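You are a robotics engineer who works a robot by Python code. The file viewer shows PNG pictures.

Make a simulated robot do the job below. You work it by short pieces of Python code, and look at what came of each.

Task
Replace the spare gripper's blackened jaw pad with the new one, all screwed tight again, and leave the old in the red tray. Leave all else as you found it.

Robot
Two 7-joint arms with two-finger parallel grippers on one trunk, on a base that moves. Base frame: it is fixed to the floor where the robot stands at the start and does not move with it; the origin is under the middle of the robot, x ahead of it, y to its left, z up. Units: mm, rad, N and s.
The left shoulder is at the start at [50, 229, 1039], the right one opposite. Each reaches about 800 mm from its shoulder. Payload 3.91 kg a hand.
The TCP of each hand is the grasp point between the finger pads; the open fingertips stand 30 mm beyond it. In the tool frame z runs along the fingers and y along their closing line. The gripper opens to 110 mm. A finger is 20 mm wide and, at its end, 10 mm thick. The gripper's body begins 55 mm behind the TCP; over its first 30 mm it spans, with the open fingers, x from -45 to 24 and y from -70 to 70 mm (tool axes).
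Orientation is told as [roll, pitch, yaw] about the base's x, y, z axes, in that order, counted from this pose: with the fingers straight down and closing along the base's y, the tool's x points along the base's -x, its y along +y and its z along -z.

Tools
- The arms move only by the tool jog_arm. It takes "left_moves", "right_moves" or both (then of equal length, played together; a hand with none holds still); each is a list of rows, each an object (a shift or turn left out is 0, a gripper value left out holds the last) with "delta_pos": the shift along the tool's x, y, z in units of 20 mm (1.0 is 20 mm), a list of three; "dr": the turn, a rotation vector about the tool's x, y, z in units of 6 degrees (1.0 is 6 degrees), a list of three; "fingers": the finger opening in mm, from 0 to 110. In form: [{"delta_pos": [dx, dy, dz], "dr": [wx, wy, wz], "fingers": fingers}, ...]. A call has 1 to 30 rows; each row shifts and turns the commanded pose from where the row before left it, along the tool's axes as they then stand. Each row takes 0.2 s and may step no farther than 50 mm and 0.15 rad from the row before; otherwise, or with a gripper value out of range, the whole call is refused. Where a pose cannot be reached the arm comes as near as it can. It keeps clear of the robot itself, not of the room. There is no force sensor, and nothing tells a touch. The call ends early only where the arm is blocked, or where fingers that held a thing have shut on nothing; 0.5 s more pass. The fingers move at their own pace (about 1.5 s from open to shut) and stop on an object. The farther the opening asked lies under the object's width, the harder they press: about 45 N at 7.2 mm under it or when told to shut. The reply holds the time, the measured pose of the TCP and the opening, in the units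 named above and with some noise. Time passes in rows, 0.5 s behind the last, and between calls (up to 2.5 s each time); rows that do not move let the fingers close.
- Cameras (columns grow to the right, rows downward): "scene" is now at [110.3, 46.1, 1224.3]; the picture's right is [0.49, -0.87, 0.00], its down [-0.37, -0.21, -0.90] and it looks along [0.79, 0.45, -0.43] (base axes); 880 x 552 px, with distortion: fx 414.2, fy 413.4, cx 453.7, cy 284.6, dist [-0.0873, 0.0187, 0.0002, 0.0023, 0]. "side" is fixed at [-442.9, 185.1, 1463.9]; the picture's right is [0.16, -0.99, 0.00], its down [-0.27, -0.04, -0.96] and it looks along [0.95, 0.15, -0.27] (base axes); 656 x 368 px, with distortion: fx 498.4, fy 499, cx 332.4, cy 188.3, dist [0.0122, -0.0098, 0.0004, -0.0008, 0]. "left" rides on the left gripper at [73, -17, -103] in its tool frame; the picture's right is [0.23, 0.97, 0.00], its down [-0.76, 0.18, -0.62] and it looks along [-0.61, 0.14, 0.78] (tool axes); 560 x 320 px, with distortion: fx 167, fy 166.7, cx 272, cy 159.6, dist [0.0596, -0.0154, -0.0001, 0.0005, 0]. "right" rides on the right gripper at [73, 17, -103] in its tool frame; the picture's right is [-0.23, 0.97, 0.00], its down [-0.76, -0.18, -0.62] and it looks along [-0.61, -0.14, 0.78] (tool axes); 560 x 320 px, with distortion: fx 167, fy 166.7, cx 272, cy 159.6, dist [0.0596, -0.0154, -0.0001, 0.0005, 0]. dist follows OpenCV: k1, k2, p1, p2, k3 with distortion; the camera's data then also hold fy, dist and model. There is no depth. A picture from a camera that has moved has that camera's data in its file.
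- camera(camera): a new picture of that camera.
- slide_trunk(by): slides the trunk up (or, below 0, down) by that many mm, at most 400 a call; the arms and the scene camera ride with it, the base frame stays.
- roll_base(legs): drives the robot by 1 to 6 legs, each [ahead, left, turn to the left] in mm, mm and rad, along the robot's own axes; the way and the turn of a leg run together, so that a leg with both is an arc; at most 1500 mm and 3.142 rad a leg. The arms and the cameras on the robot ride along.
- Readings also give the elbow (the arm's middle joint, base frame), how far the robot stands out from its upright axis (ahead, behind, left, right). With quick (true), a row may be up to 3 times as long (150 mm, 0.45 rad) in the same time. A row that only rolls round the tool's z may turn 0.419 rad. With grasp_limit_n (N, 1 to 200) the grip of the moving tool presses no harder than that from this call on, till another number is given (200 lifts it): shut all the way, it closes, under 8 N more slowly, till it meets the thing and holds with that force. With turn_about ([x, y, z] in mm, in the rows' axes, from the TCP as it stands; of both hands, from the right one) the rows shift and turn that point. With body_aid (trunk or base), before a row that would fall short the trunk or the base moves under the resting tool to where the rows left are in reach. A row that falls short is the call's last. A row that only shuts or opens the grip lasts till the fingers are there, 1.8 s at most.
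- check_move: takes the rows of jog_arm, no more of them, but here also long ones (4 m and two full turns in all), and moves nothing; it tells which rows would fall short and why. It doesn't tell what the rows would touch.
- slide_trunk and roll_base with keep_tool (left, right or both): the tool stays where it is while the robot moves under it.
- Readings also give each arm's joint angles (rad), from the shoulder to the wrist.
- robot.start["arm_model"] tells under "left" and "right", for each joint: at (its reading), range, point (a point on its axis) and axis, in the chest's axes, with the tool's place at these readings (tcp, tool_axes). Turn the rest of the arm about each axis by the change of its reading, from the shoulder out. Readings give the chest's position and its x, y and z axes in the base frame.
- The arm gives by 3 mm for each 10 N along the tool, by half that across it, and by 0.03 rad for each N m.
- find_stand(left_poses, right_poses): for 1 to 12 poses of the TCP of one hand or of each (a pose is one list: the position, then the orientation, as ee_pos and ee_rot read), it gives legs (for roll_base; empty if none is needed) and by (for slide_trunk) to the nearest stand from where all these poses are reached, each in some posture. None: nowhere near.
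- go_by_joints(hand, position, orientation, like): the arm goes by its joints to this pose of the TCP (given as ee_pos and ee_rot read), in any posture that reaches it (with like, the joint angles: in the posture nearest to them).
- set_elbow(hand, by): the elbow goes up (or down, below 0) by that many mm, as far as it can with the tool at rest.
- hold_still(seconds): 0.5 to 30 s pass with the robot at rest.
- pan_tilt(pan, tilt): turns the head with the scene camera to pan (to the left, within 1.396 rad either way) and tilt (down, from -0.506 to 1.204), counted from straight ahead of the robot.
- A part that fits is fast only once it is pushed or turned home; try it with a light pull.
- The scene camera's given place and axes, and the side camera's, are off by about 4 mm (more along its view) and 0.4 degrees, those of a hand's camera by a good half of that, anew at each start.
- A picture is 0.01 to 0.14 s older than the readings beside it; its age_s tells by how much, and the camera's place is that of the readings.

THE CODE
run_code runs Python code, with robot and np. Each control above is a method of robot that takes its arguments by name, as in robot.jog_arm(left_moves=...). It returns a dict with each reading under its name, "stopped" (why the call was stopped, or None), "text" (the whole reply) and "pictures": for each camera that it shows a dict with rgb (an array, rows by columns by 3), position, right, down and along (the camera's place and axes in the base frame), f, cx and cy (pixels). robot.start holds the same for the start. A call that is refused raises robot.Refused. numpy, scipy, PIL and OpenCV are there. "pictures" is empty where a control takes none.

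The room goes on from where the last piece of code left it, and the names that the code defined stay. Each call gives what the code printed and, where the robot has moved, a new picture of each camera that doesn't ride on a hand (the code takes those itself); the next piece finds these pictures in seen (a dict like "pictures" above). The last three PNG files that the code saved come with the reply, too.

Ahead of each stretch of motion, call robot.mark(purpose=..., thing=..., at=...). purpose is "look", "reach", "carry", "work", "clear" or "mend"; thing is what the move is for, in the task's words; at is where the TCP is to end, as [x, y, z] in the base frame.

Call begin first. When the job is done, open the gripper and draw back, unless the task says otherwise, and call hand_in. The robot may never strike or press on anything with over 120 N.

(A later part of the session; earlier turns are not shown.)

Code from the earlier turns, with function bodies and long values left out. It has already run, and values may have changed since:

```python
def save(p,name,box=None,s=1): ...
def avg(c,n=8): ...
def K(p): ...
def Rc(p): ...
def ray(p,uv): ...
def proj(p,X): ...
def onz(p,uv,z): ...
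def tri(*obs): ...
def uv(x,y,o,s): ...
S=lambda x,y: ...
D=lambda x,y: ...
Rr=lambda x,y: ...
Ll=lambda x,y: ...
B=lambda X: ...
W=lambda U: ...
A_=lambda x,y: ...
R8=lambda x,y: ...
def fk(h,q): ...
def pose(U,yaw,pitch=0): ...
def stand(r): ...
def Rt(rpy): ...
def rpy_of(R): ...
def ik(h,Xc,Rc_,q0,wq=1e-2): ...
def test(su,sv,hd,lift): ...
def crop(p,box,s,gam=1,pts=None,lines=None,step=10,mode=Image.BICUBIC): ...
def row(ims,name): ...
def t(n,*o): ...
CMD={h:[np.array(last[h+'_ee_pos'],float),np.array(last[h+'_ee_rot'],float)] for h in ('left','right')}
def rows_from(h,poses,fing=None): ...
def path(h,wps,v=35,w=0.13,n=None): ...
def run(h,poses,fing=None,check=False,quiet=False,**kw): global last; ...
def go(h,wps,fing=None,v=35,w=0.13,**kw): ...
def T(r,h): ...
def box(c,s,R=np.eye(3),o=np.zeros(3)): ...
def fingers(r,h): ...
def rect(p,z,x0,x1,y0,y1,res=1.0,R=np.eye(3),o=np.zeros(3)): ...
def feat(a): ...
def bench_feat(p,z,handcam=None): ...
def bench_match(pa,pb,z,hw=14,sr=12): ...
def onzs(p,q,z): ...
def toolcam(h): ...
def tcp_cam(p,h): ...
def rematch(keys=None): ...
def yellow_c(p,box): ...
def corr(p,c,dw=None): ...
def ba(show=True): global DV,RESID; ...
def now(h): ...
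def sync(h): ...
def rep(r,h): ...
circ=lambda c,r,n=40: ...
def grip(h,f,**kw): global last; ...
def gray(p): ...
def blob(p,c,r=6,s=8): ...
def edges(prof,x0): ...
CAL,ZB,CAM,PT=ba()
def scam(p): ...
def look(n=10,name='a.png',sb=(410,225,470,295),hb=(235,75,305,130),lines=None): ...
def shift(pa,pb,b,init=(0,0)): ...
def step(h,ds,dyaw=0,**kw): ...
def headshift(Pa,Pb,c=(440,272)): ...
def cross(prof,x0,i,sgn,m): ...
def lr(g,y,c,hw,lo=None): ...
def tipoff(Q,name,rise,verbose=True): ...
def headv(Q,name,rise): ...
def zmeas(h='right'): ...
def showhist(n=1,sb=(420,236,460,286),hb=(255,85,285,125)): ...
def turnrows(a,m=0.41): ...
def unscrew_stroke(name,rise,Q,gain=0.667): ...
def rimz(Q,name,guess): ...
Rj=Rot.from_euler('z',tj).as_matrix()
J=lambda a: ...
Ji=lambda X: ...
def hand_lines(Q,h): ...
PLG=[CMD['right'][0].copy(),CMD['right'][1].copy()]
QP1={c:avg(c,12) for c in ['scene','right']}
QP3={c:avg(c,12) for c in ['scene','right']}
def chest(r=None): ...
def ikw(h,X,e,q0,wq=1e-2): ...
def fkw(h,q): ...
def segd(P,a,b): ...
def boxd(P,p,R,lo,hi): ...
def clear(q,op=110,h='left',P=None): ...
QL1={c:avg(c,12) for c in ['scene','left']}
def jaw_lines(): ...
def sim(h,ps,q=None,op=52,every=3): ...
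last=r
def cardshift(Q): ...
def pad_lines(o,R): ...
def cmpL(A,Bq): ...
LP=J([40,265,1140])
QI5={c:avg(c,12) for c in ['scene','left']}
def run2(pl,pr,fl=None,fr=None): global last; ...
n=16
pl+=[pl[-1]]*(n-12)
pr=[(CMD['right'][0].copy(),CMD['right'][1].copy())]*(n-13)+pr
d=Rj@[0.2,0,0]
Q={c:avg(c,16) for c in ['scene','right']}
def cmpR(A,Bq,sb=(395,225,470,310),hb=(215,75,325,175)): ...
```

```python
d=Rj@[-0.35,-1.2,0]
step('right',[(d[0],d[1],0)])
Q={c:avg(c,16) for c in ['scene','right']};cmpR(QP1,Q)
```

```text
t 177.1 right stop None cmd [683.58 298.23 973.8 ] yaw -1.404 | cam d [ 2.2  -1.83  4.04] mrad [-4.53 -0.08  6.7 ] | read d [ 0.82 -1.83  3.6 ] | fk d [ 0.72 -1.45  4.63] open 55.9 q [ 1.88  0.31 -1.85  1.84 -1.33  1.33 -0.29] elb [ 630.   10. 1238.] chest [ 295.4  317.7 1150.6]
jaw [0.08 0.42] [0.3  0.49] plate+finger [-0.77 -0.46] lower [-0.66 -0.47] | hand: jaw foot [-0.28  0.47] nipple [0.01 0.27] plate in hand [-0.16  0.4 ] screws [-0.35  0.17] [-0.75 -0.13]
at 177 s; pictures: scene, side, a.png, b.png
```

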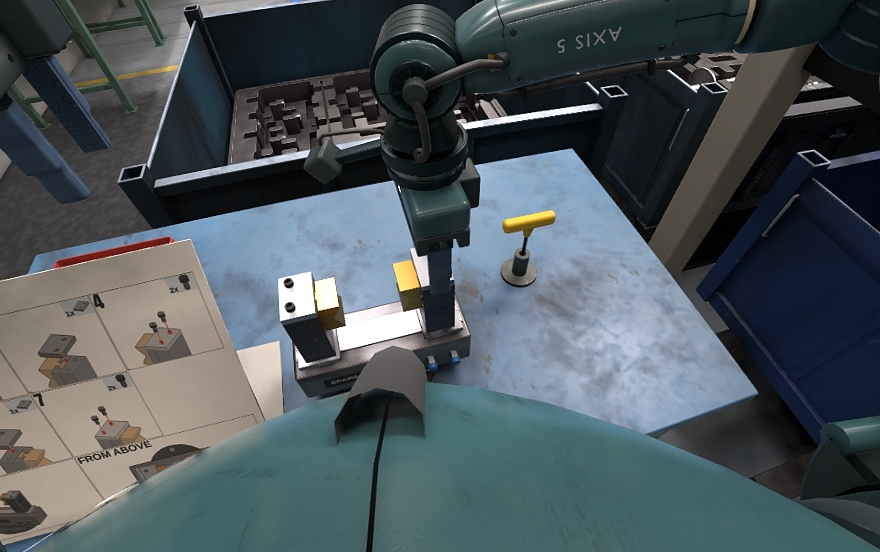

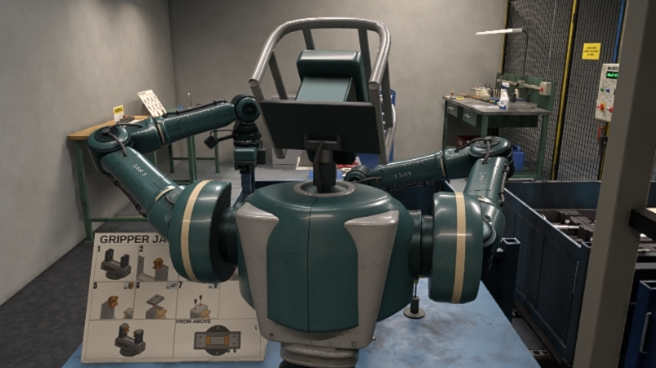

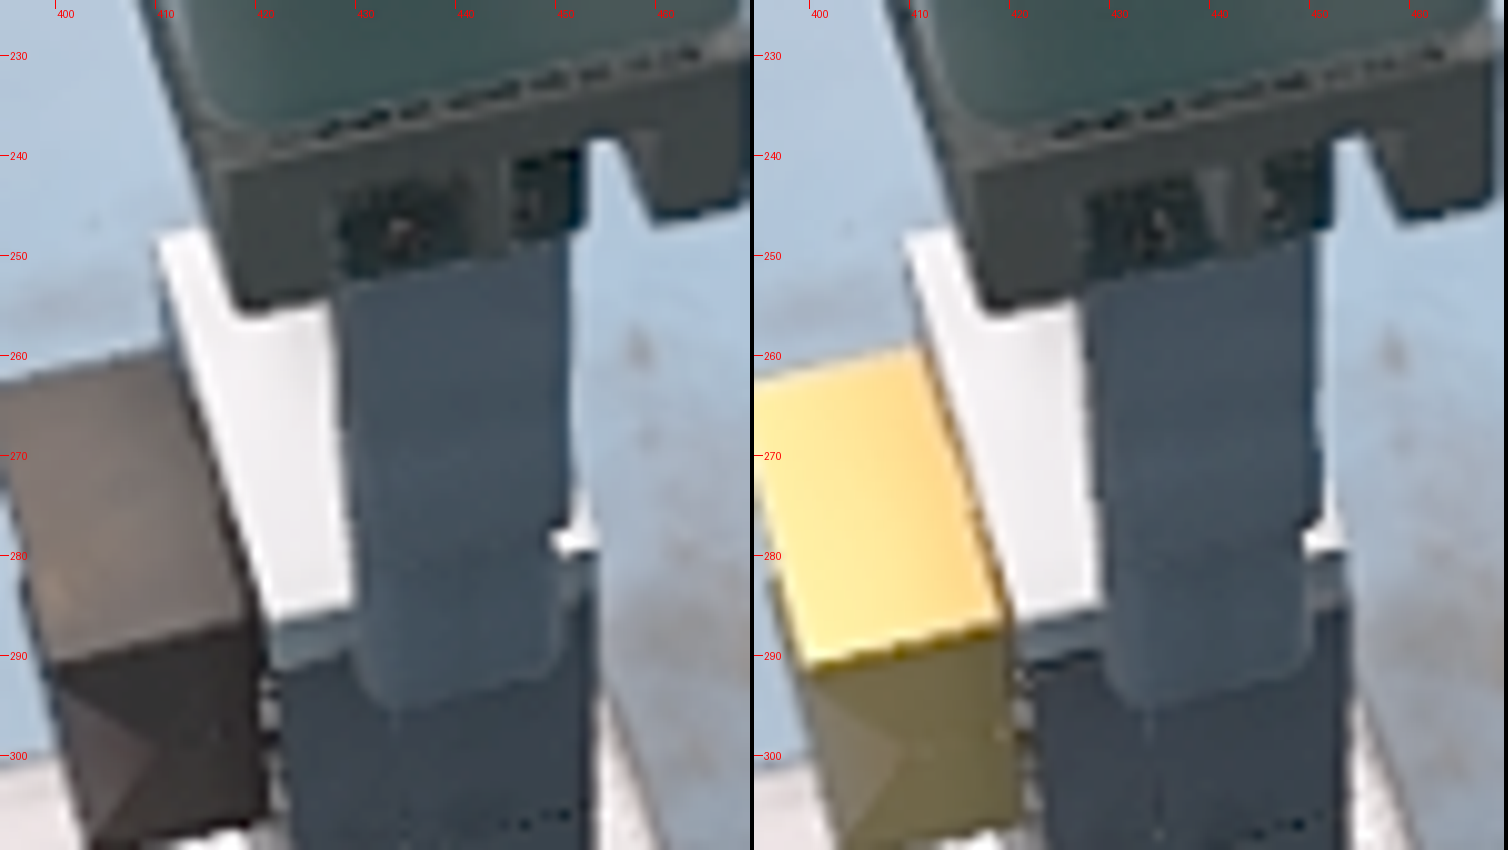

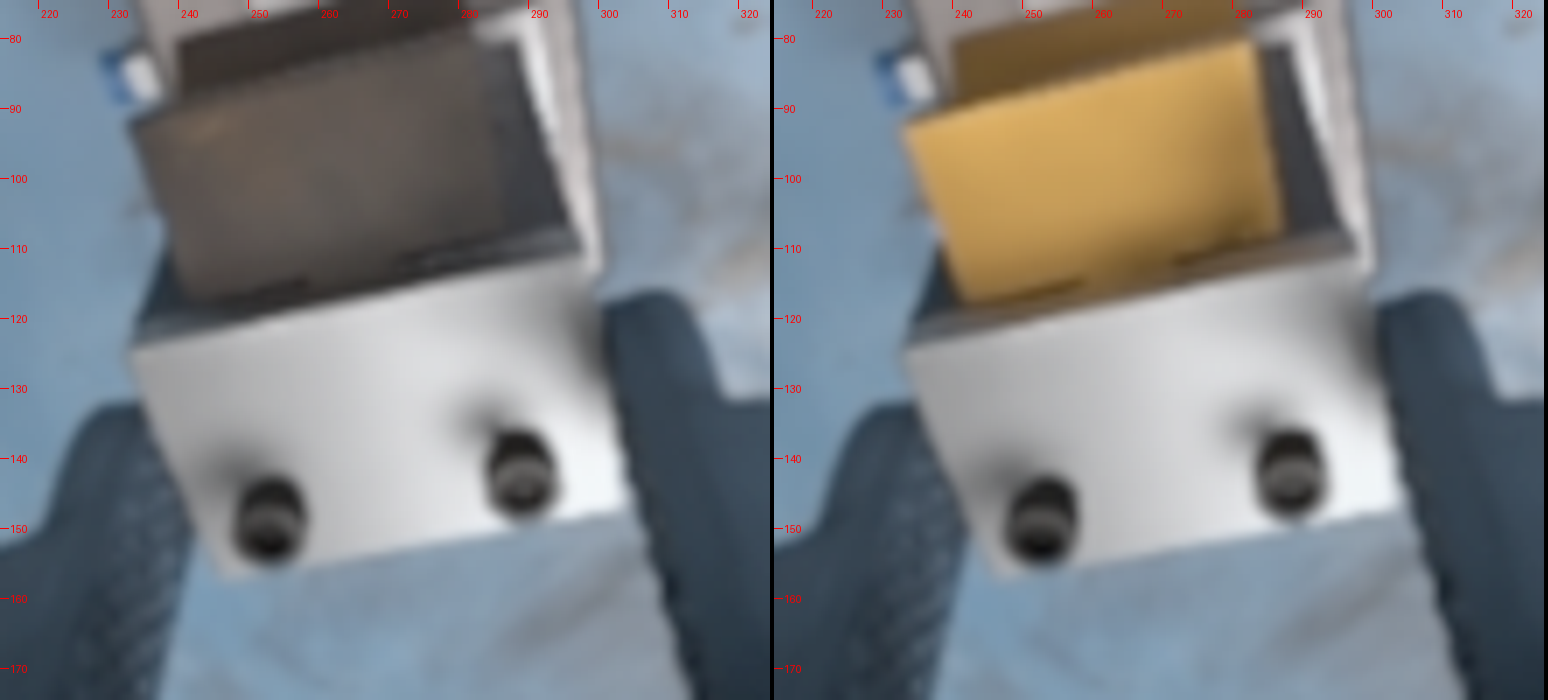

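```python
d=Rj@[-0.2,-0.7,0]
step('right',[(d[0],d[1],0),(0,0,-0.3),(0,0,-1.2),(0,0,-1.5),(0,0,-1)])
Q={c:avg(c,16) for c in ['scene','right']};cmpR(QP1,Q)
```

```text
t 178.4 right stop None cmd [683.5 297.5 969.8] yaw -1.404 | cam d [ 0.74 -2.6   5.46] mrad [-3.46 -0.07  6.15] | read d [-0.6 -1.2  7. ] | fk d [ 1.73 -0.61  6.17] open 55.9 q [ 1.88  0.31 -1.85  1.84 -1.33  1.32 -0.29] elb [ 632.    9. 1237.] chest [ 295.   319.1 1148.6]
jaw [0.15 0.36] [0.5  0.39] plate+finger [ 1.13 -0.5 ] lower [ 0.86 -0.62] | hand: jaw foot [-0.73 -0.63] nipple [-0.75 -0.57] plate in hand [-0.5   1.19] screws [-1.22 -0.7 ] [-1.39 -1.24]
at 178 s; pictures: scene, side, a.png, b.png
```

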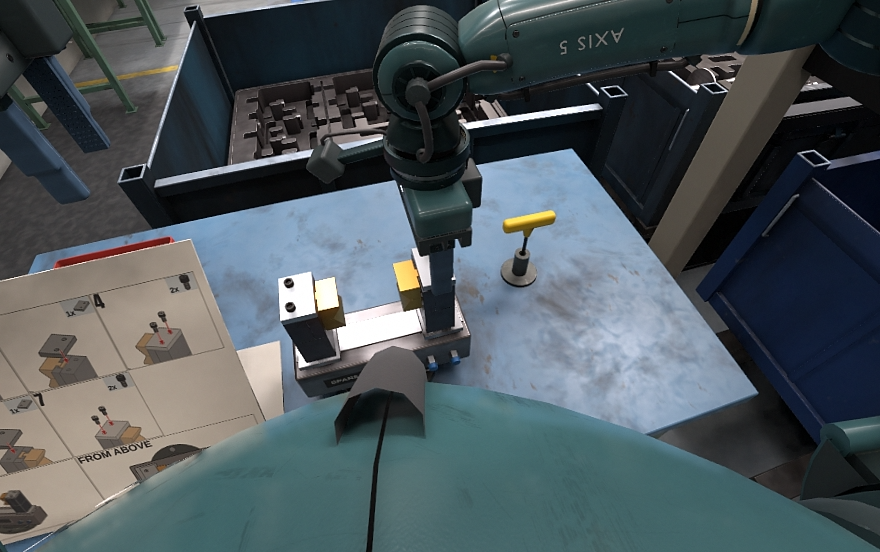

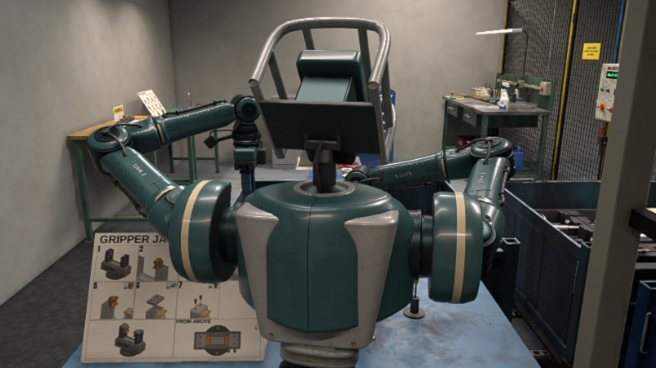

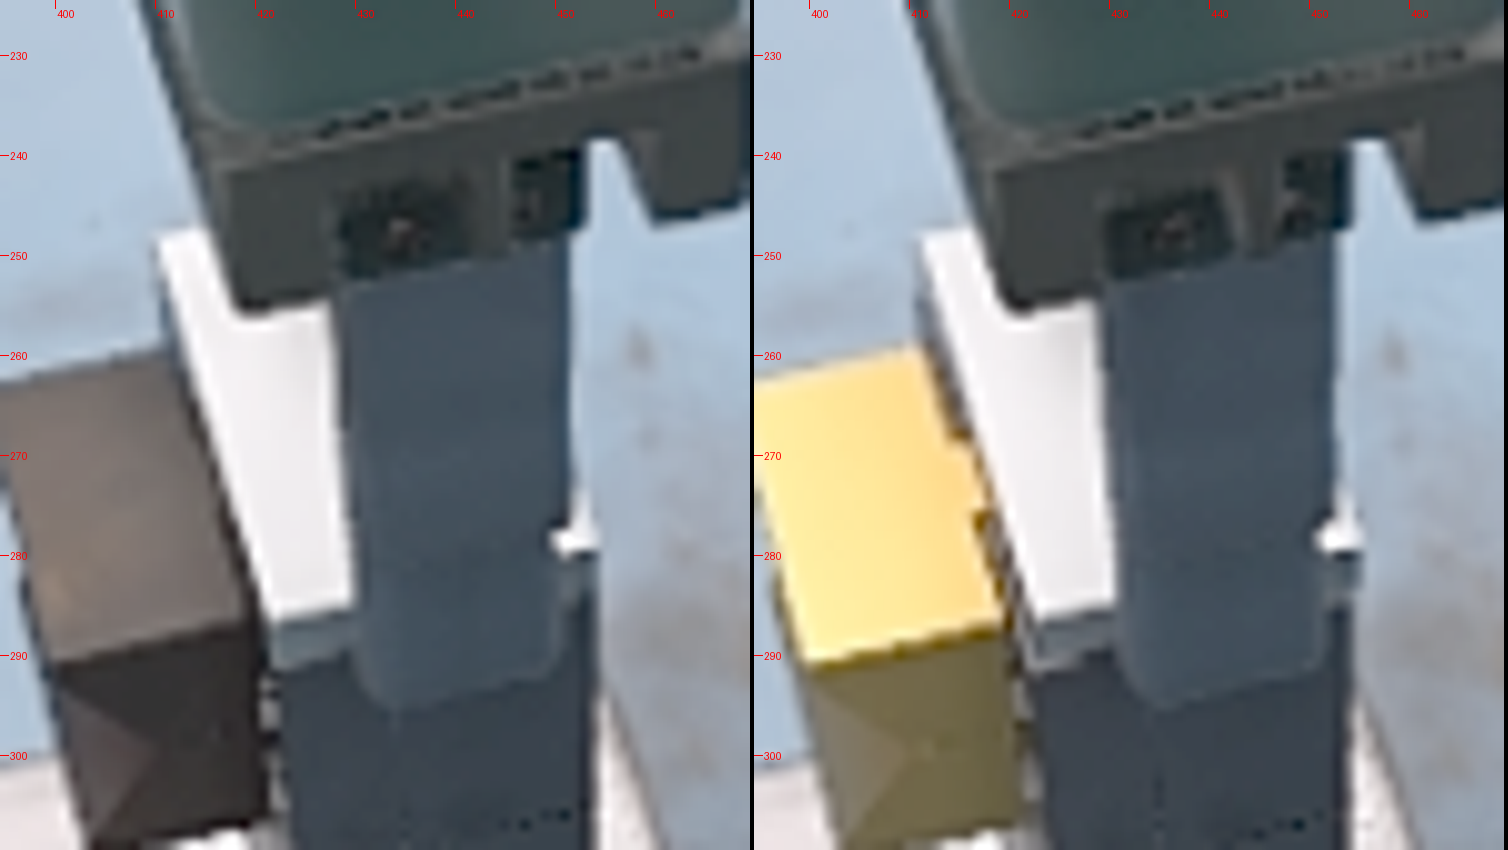

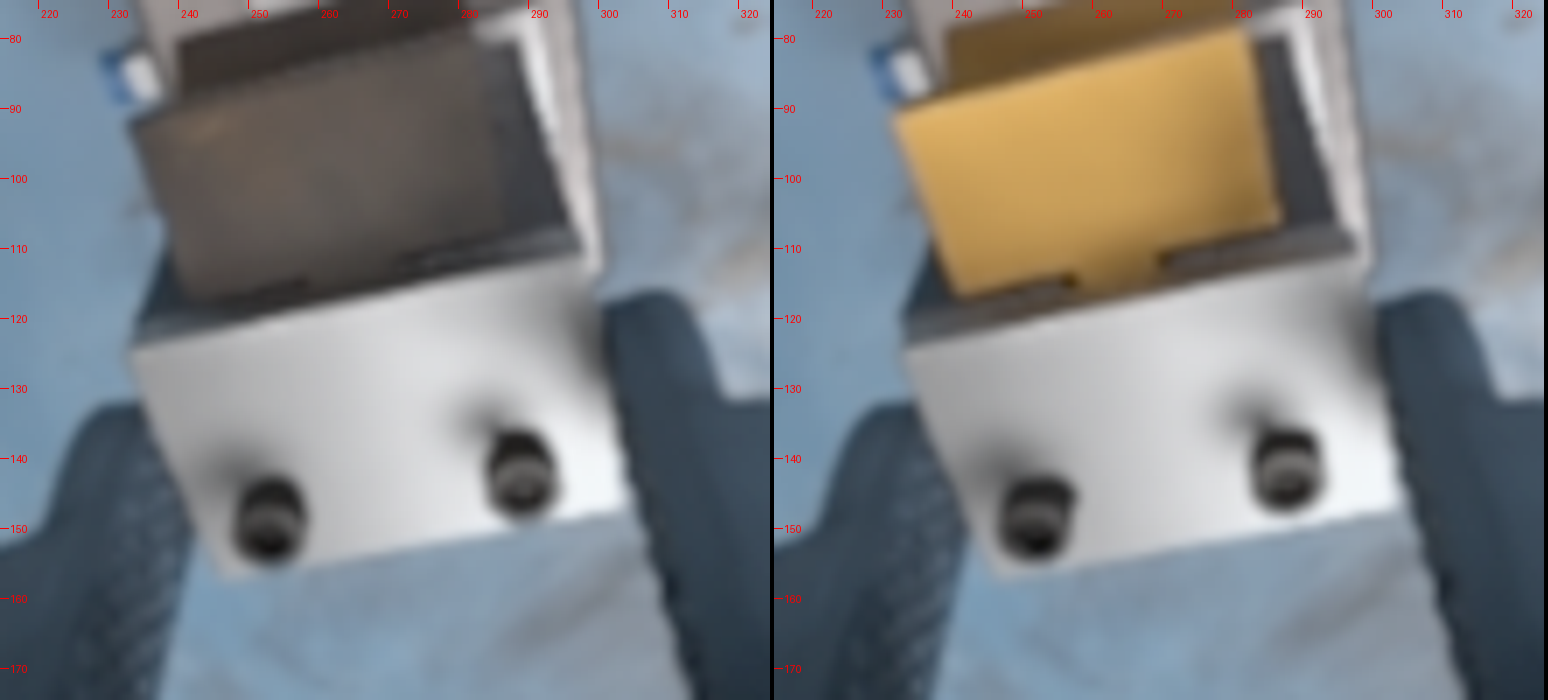

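```python
d=Rj@[-0.6,0.9,0]
step('right',[(0,0,2),(d[0],d[1],1),(0,0,0)])
Q={c:avg(c,16) for c in ['scene','right']};cmpR(QP1,Q)
```

```text
t 179.1 right stop None cmd [682.76 298.29 972.8 ] yaw -1.404 | cam d [ 0.72 -3.29  2.66] mrad [-3.56 -0.91  6.81] | read d [ 1.44 -2.09  3.9 ] | fk d [ 1.38 -1.62  2.75] open 55.9 q [ 1.88  0.31 -1.85  1.85 -1.33  1.33 -0.29] elb [ 632.    9. 1237.] chest [ 295.4  318.8 1148.4]
jaw [0.14 0.38] [0.36 0.41] plate+finger [ 1.15 -0.09] lower [ 0.98 -0.25] | hand: jaw foot [-0.22 -0.82] nipple [-0.32 -0.58] plate in hand [-0.26  0.55] screws [-0.72 -0.73] [-0.8  -1.36]
at 179 s; pictures: scene, side, a.png, b.png
```

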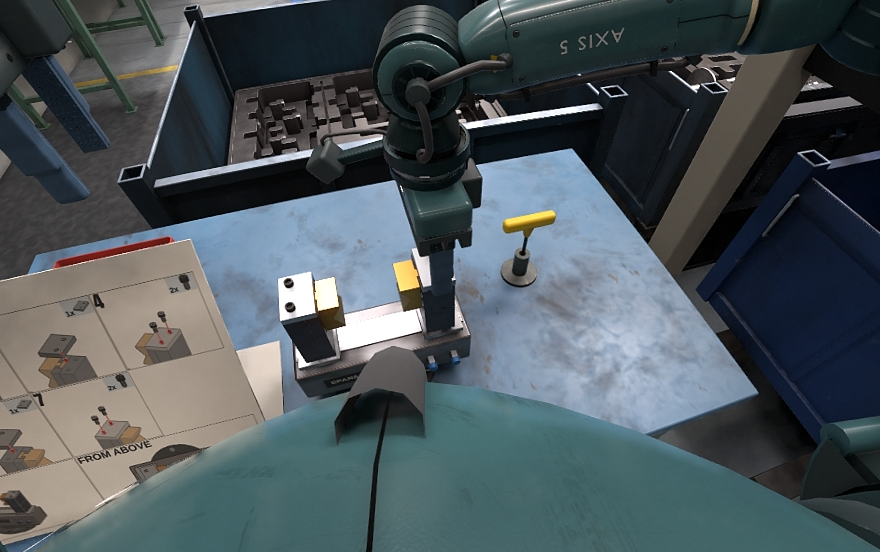

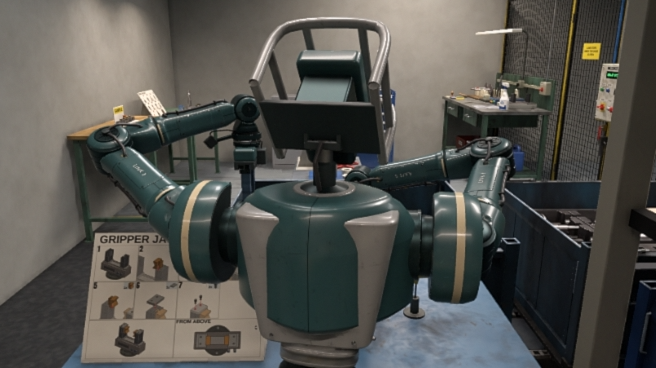

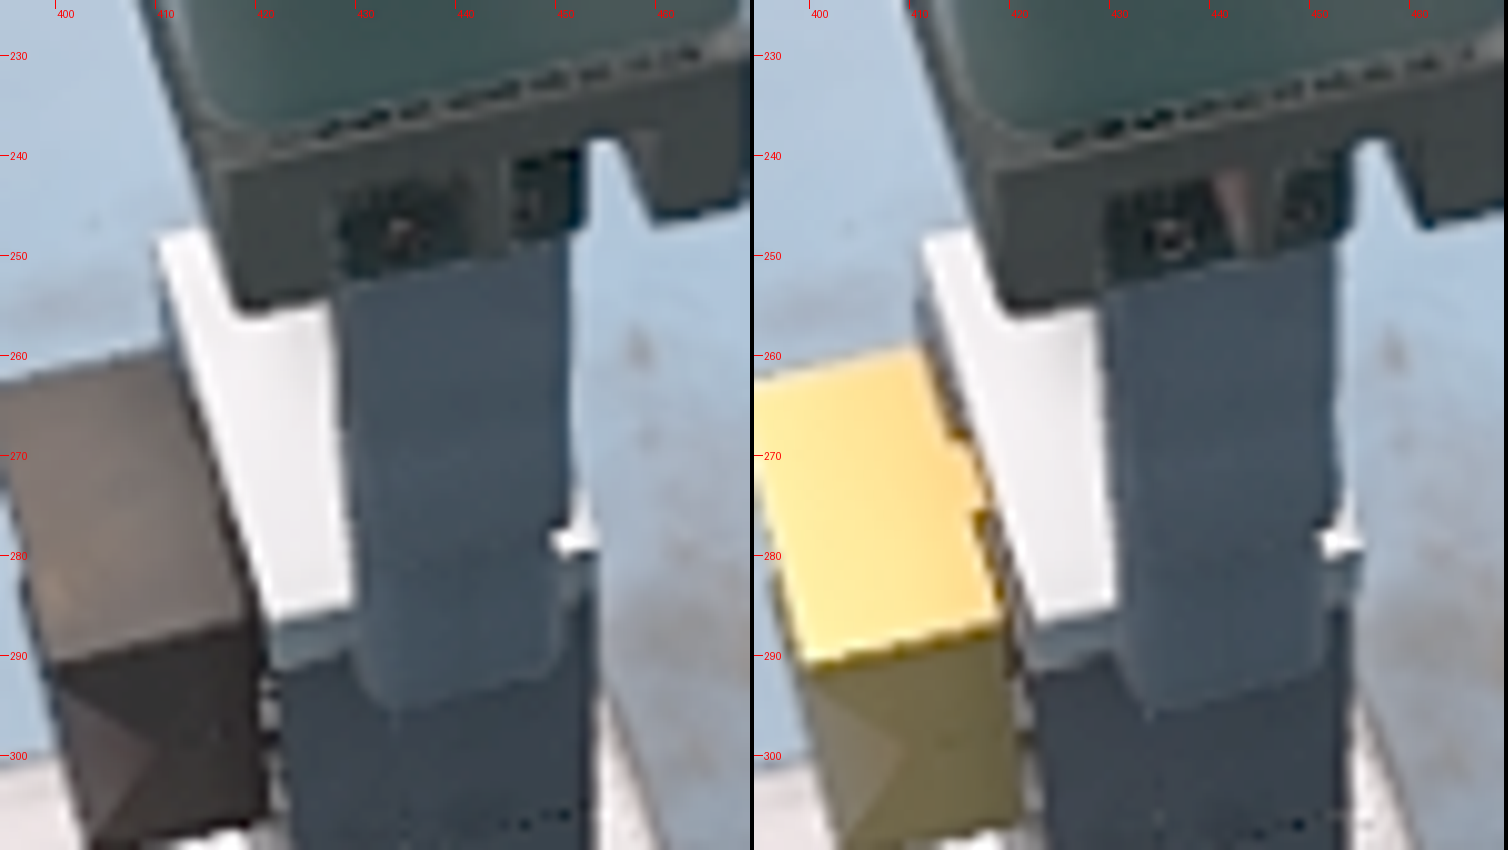

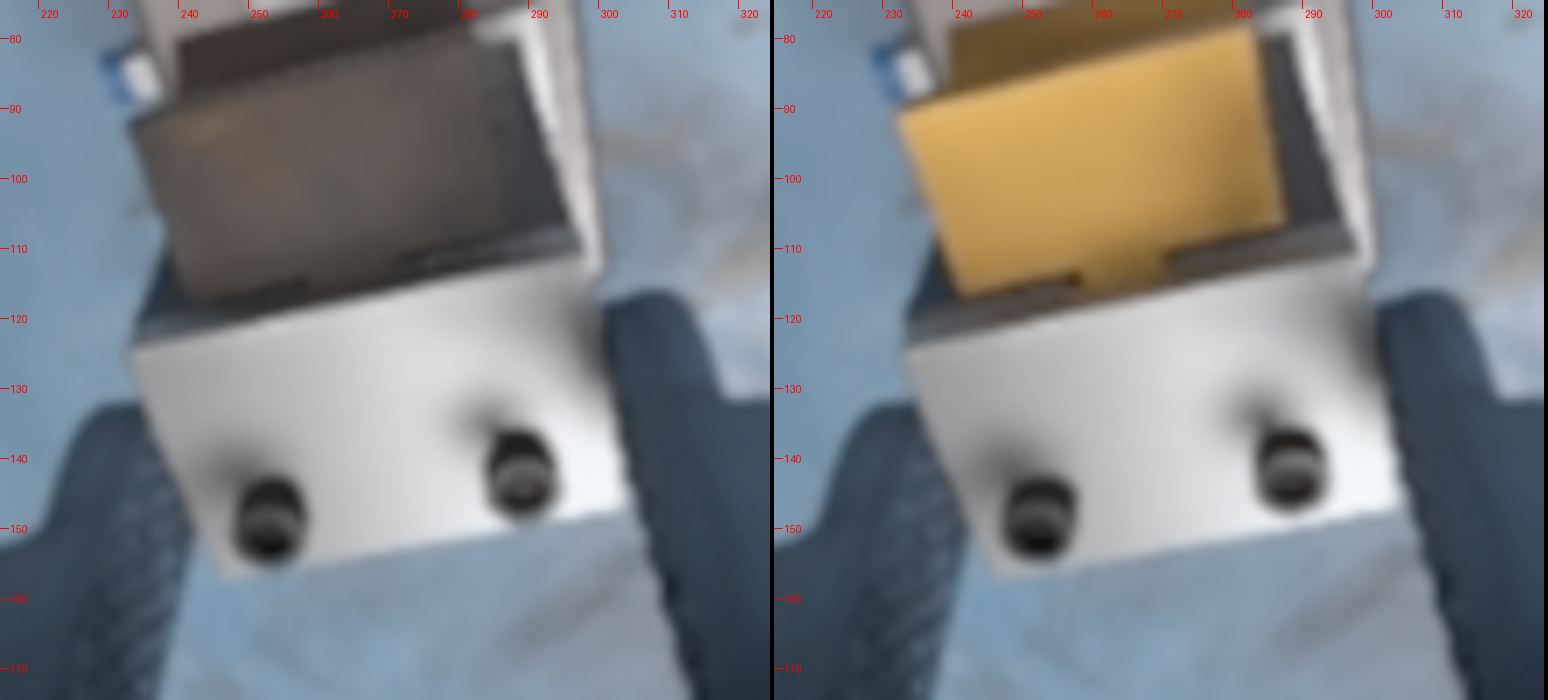

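```python
d=Rj@[0,1.0,0]
step('right',[(d[0],d[1],0.2),(0,0,0)])
Q={c:avg(c,16) for c in ['scene','right']};cmpR(QP1,Q)
```

```text
t 179.6 right stop None cmd [682.59 299.27 973.  ] yaw -1.404 | cam d [ 0.88 -1.79  2.55] mrad [-4.72  0.07  4.04] | read d [ 0.21 -4.47  3.6 ] | fk d [ 1.03 -1.93  2.11] open 55.9 q [ 1.88  0.31 -1.85  1.85 -1.33  1.32 -0.28] elb [ 630.   13. 1235.] chest [ 295.4  318.8 1148.5]
jaw [-0.04  0.4 ] [0.19 0.48] plate+finger [0.78 0.53] lower [0.64 0.3 ] | hand: jaw foot [ 0.31 -0.86] nipple [ 0.14 -0.46] plate in hand [ 0.03 -0.25] screws [ 0.01 -0.42] [-0.06 -1.08]
at 180 s; pictures: scene, side, a.png, b.png
```

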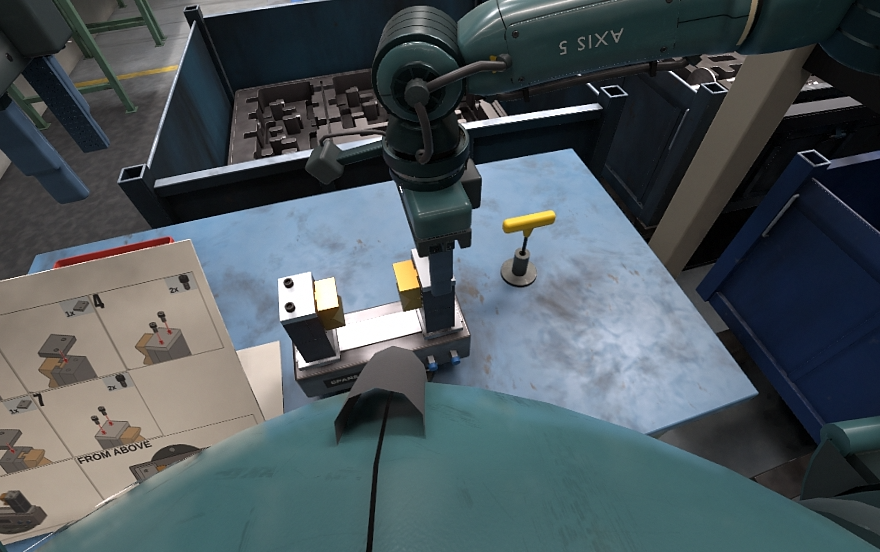

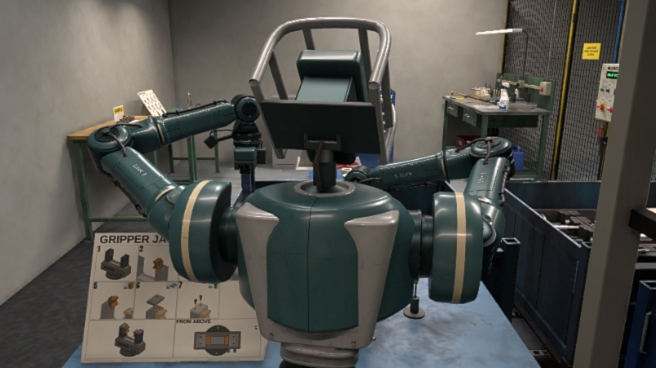

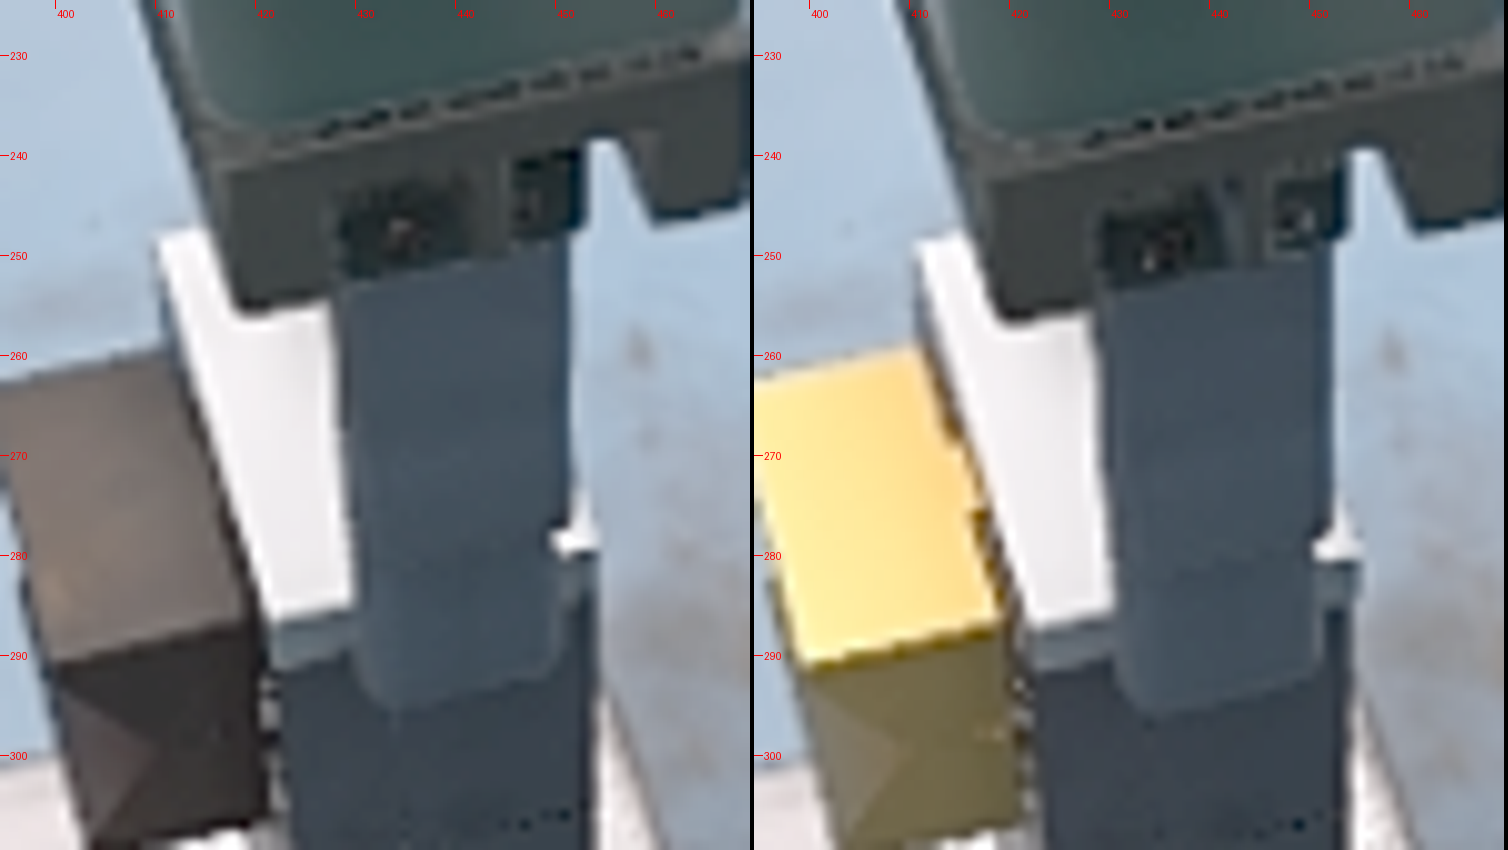

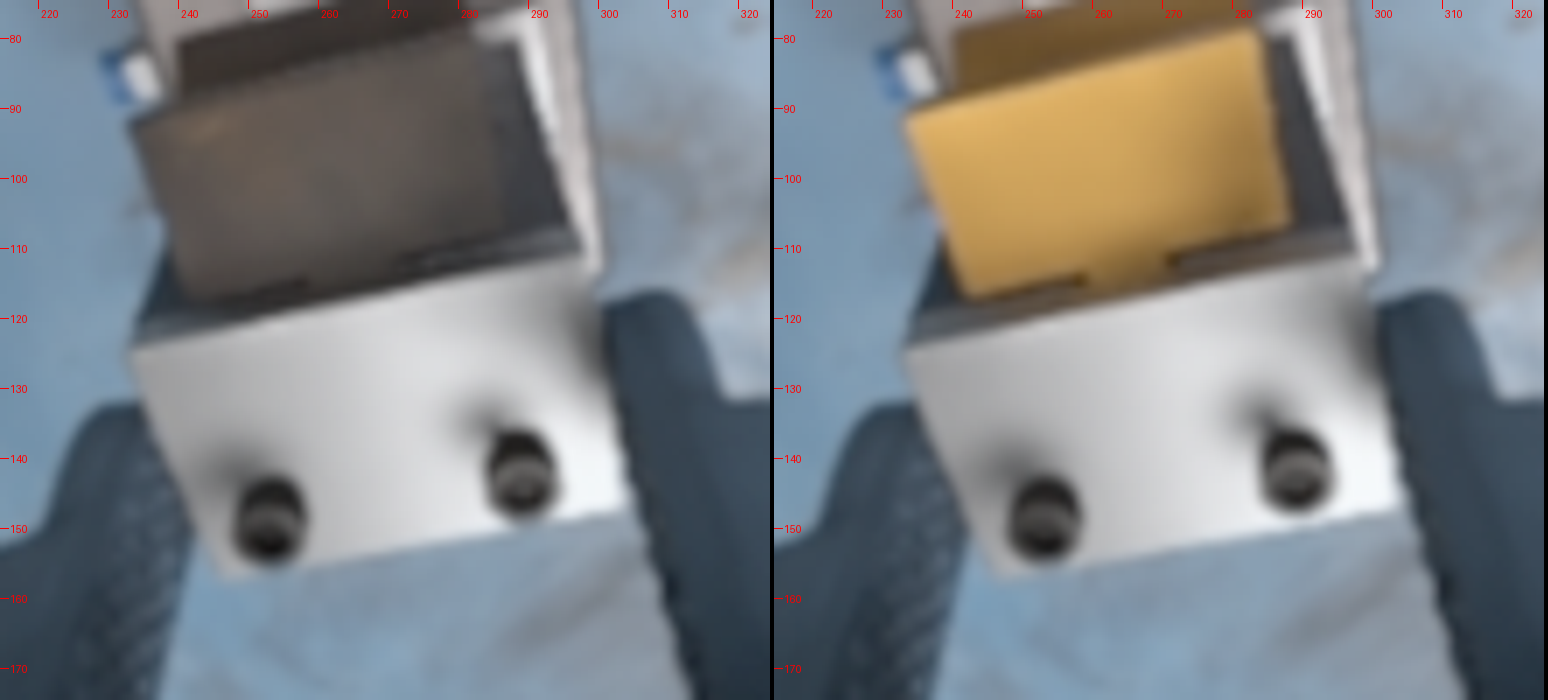

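```python
d=Rj@[0.3,0.55,0]
step('right',[(d[0],d[1],-0.2),(0,0,0)])
Q={c:avg(c,16) for c in ['scene','right']};cmpR(QP1,Q)
```

```text
t 180.1 right stop None cmd [682.79 299.87 972.8 ] yaw -1.404 | cam d [ 0.64 -2.27  2.74] mrad [-4.55  0.17  4.96] | read d [-0.09 -4.97  3.8 ] | fk d [ 0.64 -2.45  2.64] open 55.9 q [ 1.88  0.31 -1.85  1.85 -1.33  1.32 -0.28] elb [ 630.   13. 1235.] chest [ 295.4  318.8 1148.5]
jaw [0.02 0.39] [0.25 0.46] plate+finger [-0.07  1.14] lower [-0.11  0.94] | hand: jaw foot [ 0.87 -0.1 ] nipple [0.8  0.12] plate in hand [ 0.21 -0.48] screws [0.86 0.33] [ 0.78 -0.15]
at 180 s; pictures: scene, side, a.png, b.png
```

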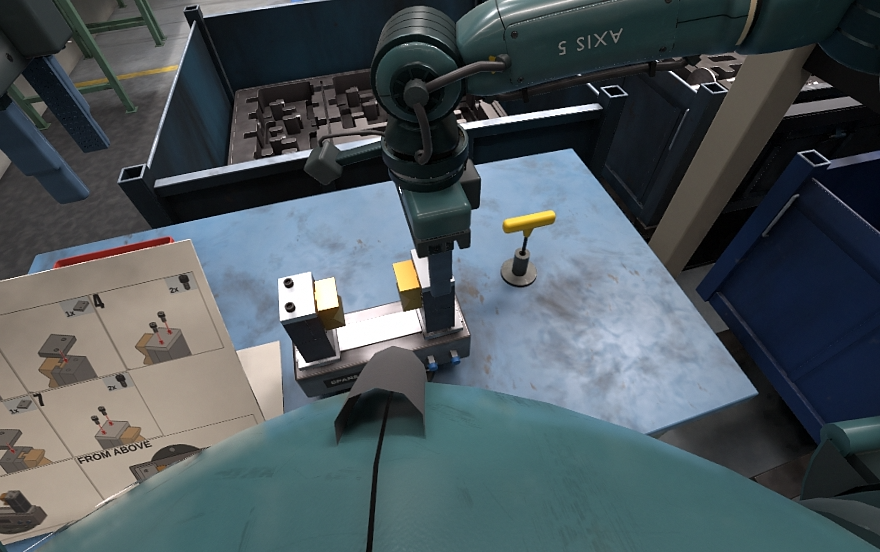

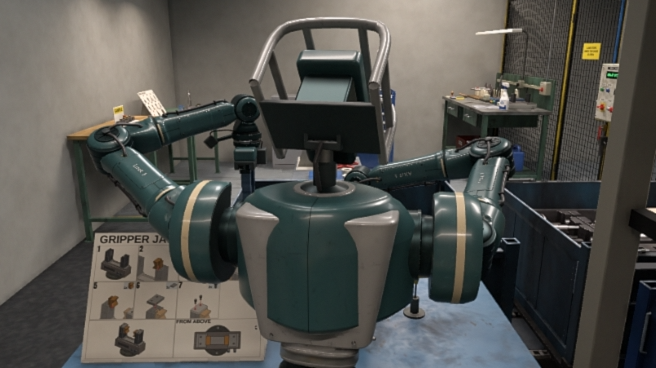

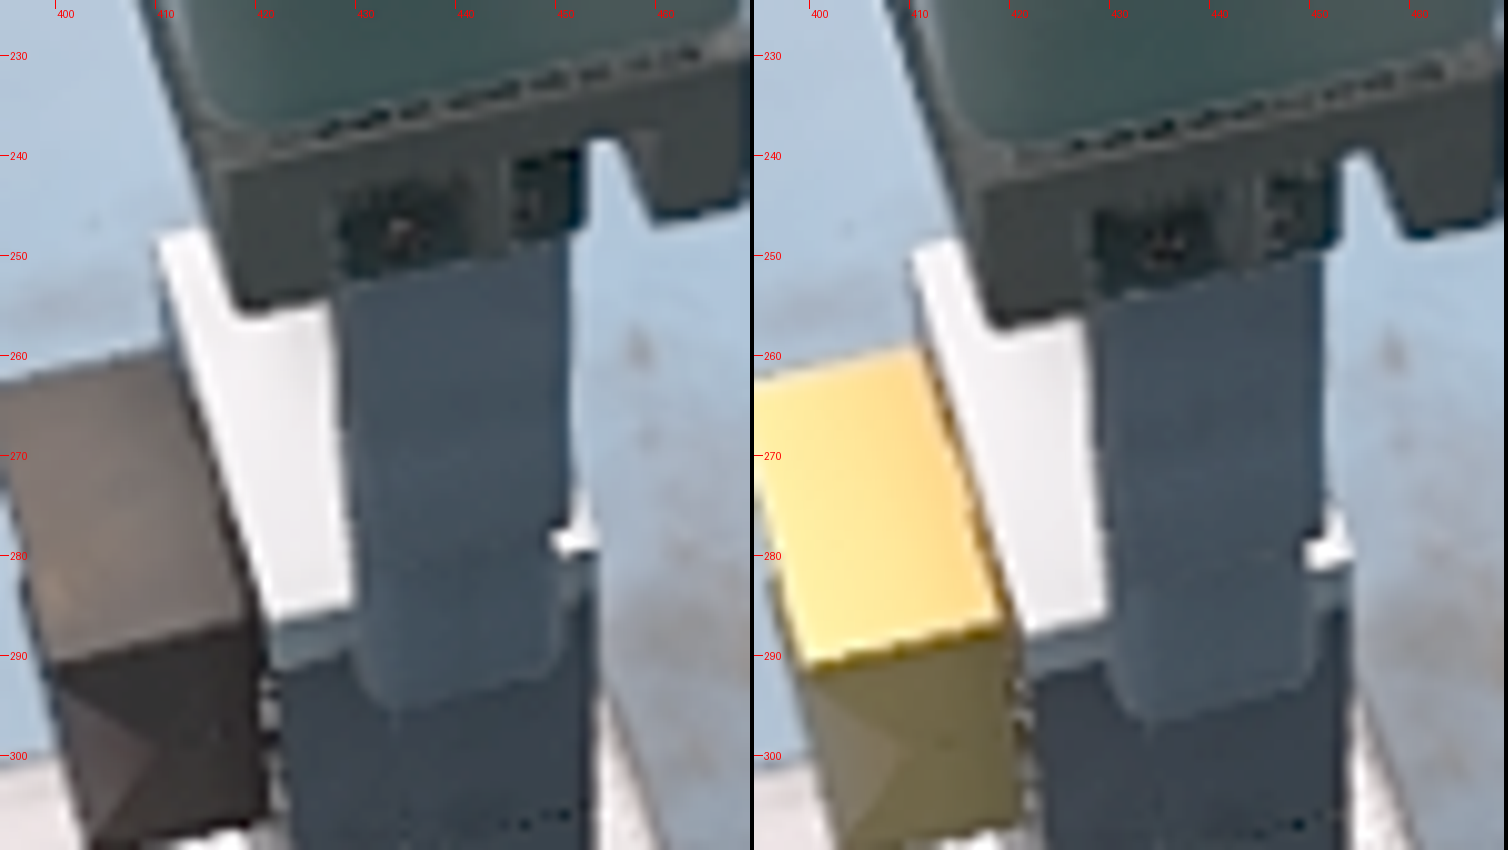

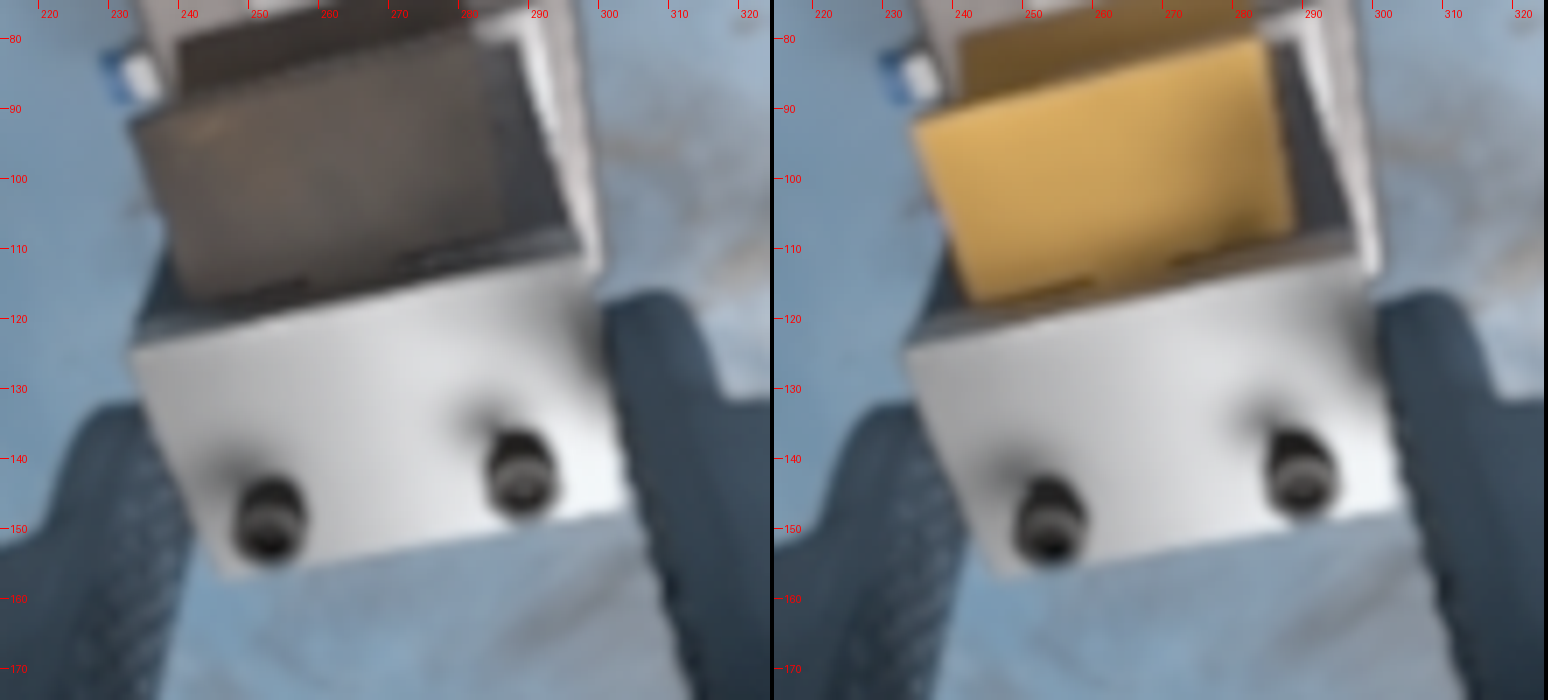

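```python
d=Rj@[0.7,-0.1,0]
step('right',[(d[0],d[1],0),(0,0,0)])
Q={c:avg(c,16) for c in ['scene','right']};cmpR(QP1,Q)
```

```text
t 180.6 right stop None cmd [683.5  299.89 972.8 ] yaw -1.404 | cam d [-0.47 -2.18  2.71] mrad [-5.43  0.39  5.22] | read d [-0.3  -2.99  2.5 ] | fk d [-0.04 -0.85  2.86] open 55.9 q [ 1.88  0.3  -1.85  1.84 -1.33  1.32 -0.28] elb [ 630.   13. 1237.] chest [ 295.4  318.8 1148.5]
jaw [-0.01  0.38] [0.24 0.46] plate+finger [-1.03  1.11] lower [-0.85  0.9 ] | hand: jaw foot [0.83 0.74] nipple [0.91 0.65] plate in hand [ 0.24 -0.41] screws [0.97 1.17] [0.69 0.7 ]
at 181 s; pictures: scene, side, a.png, b.png
```

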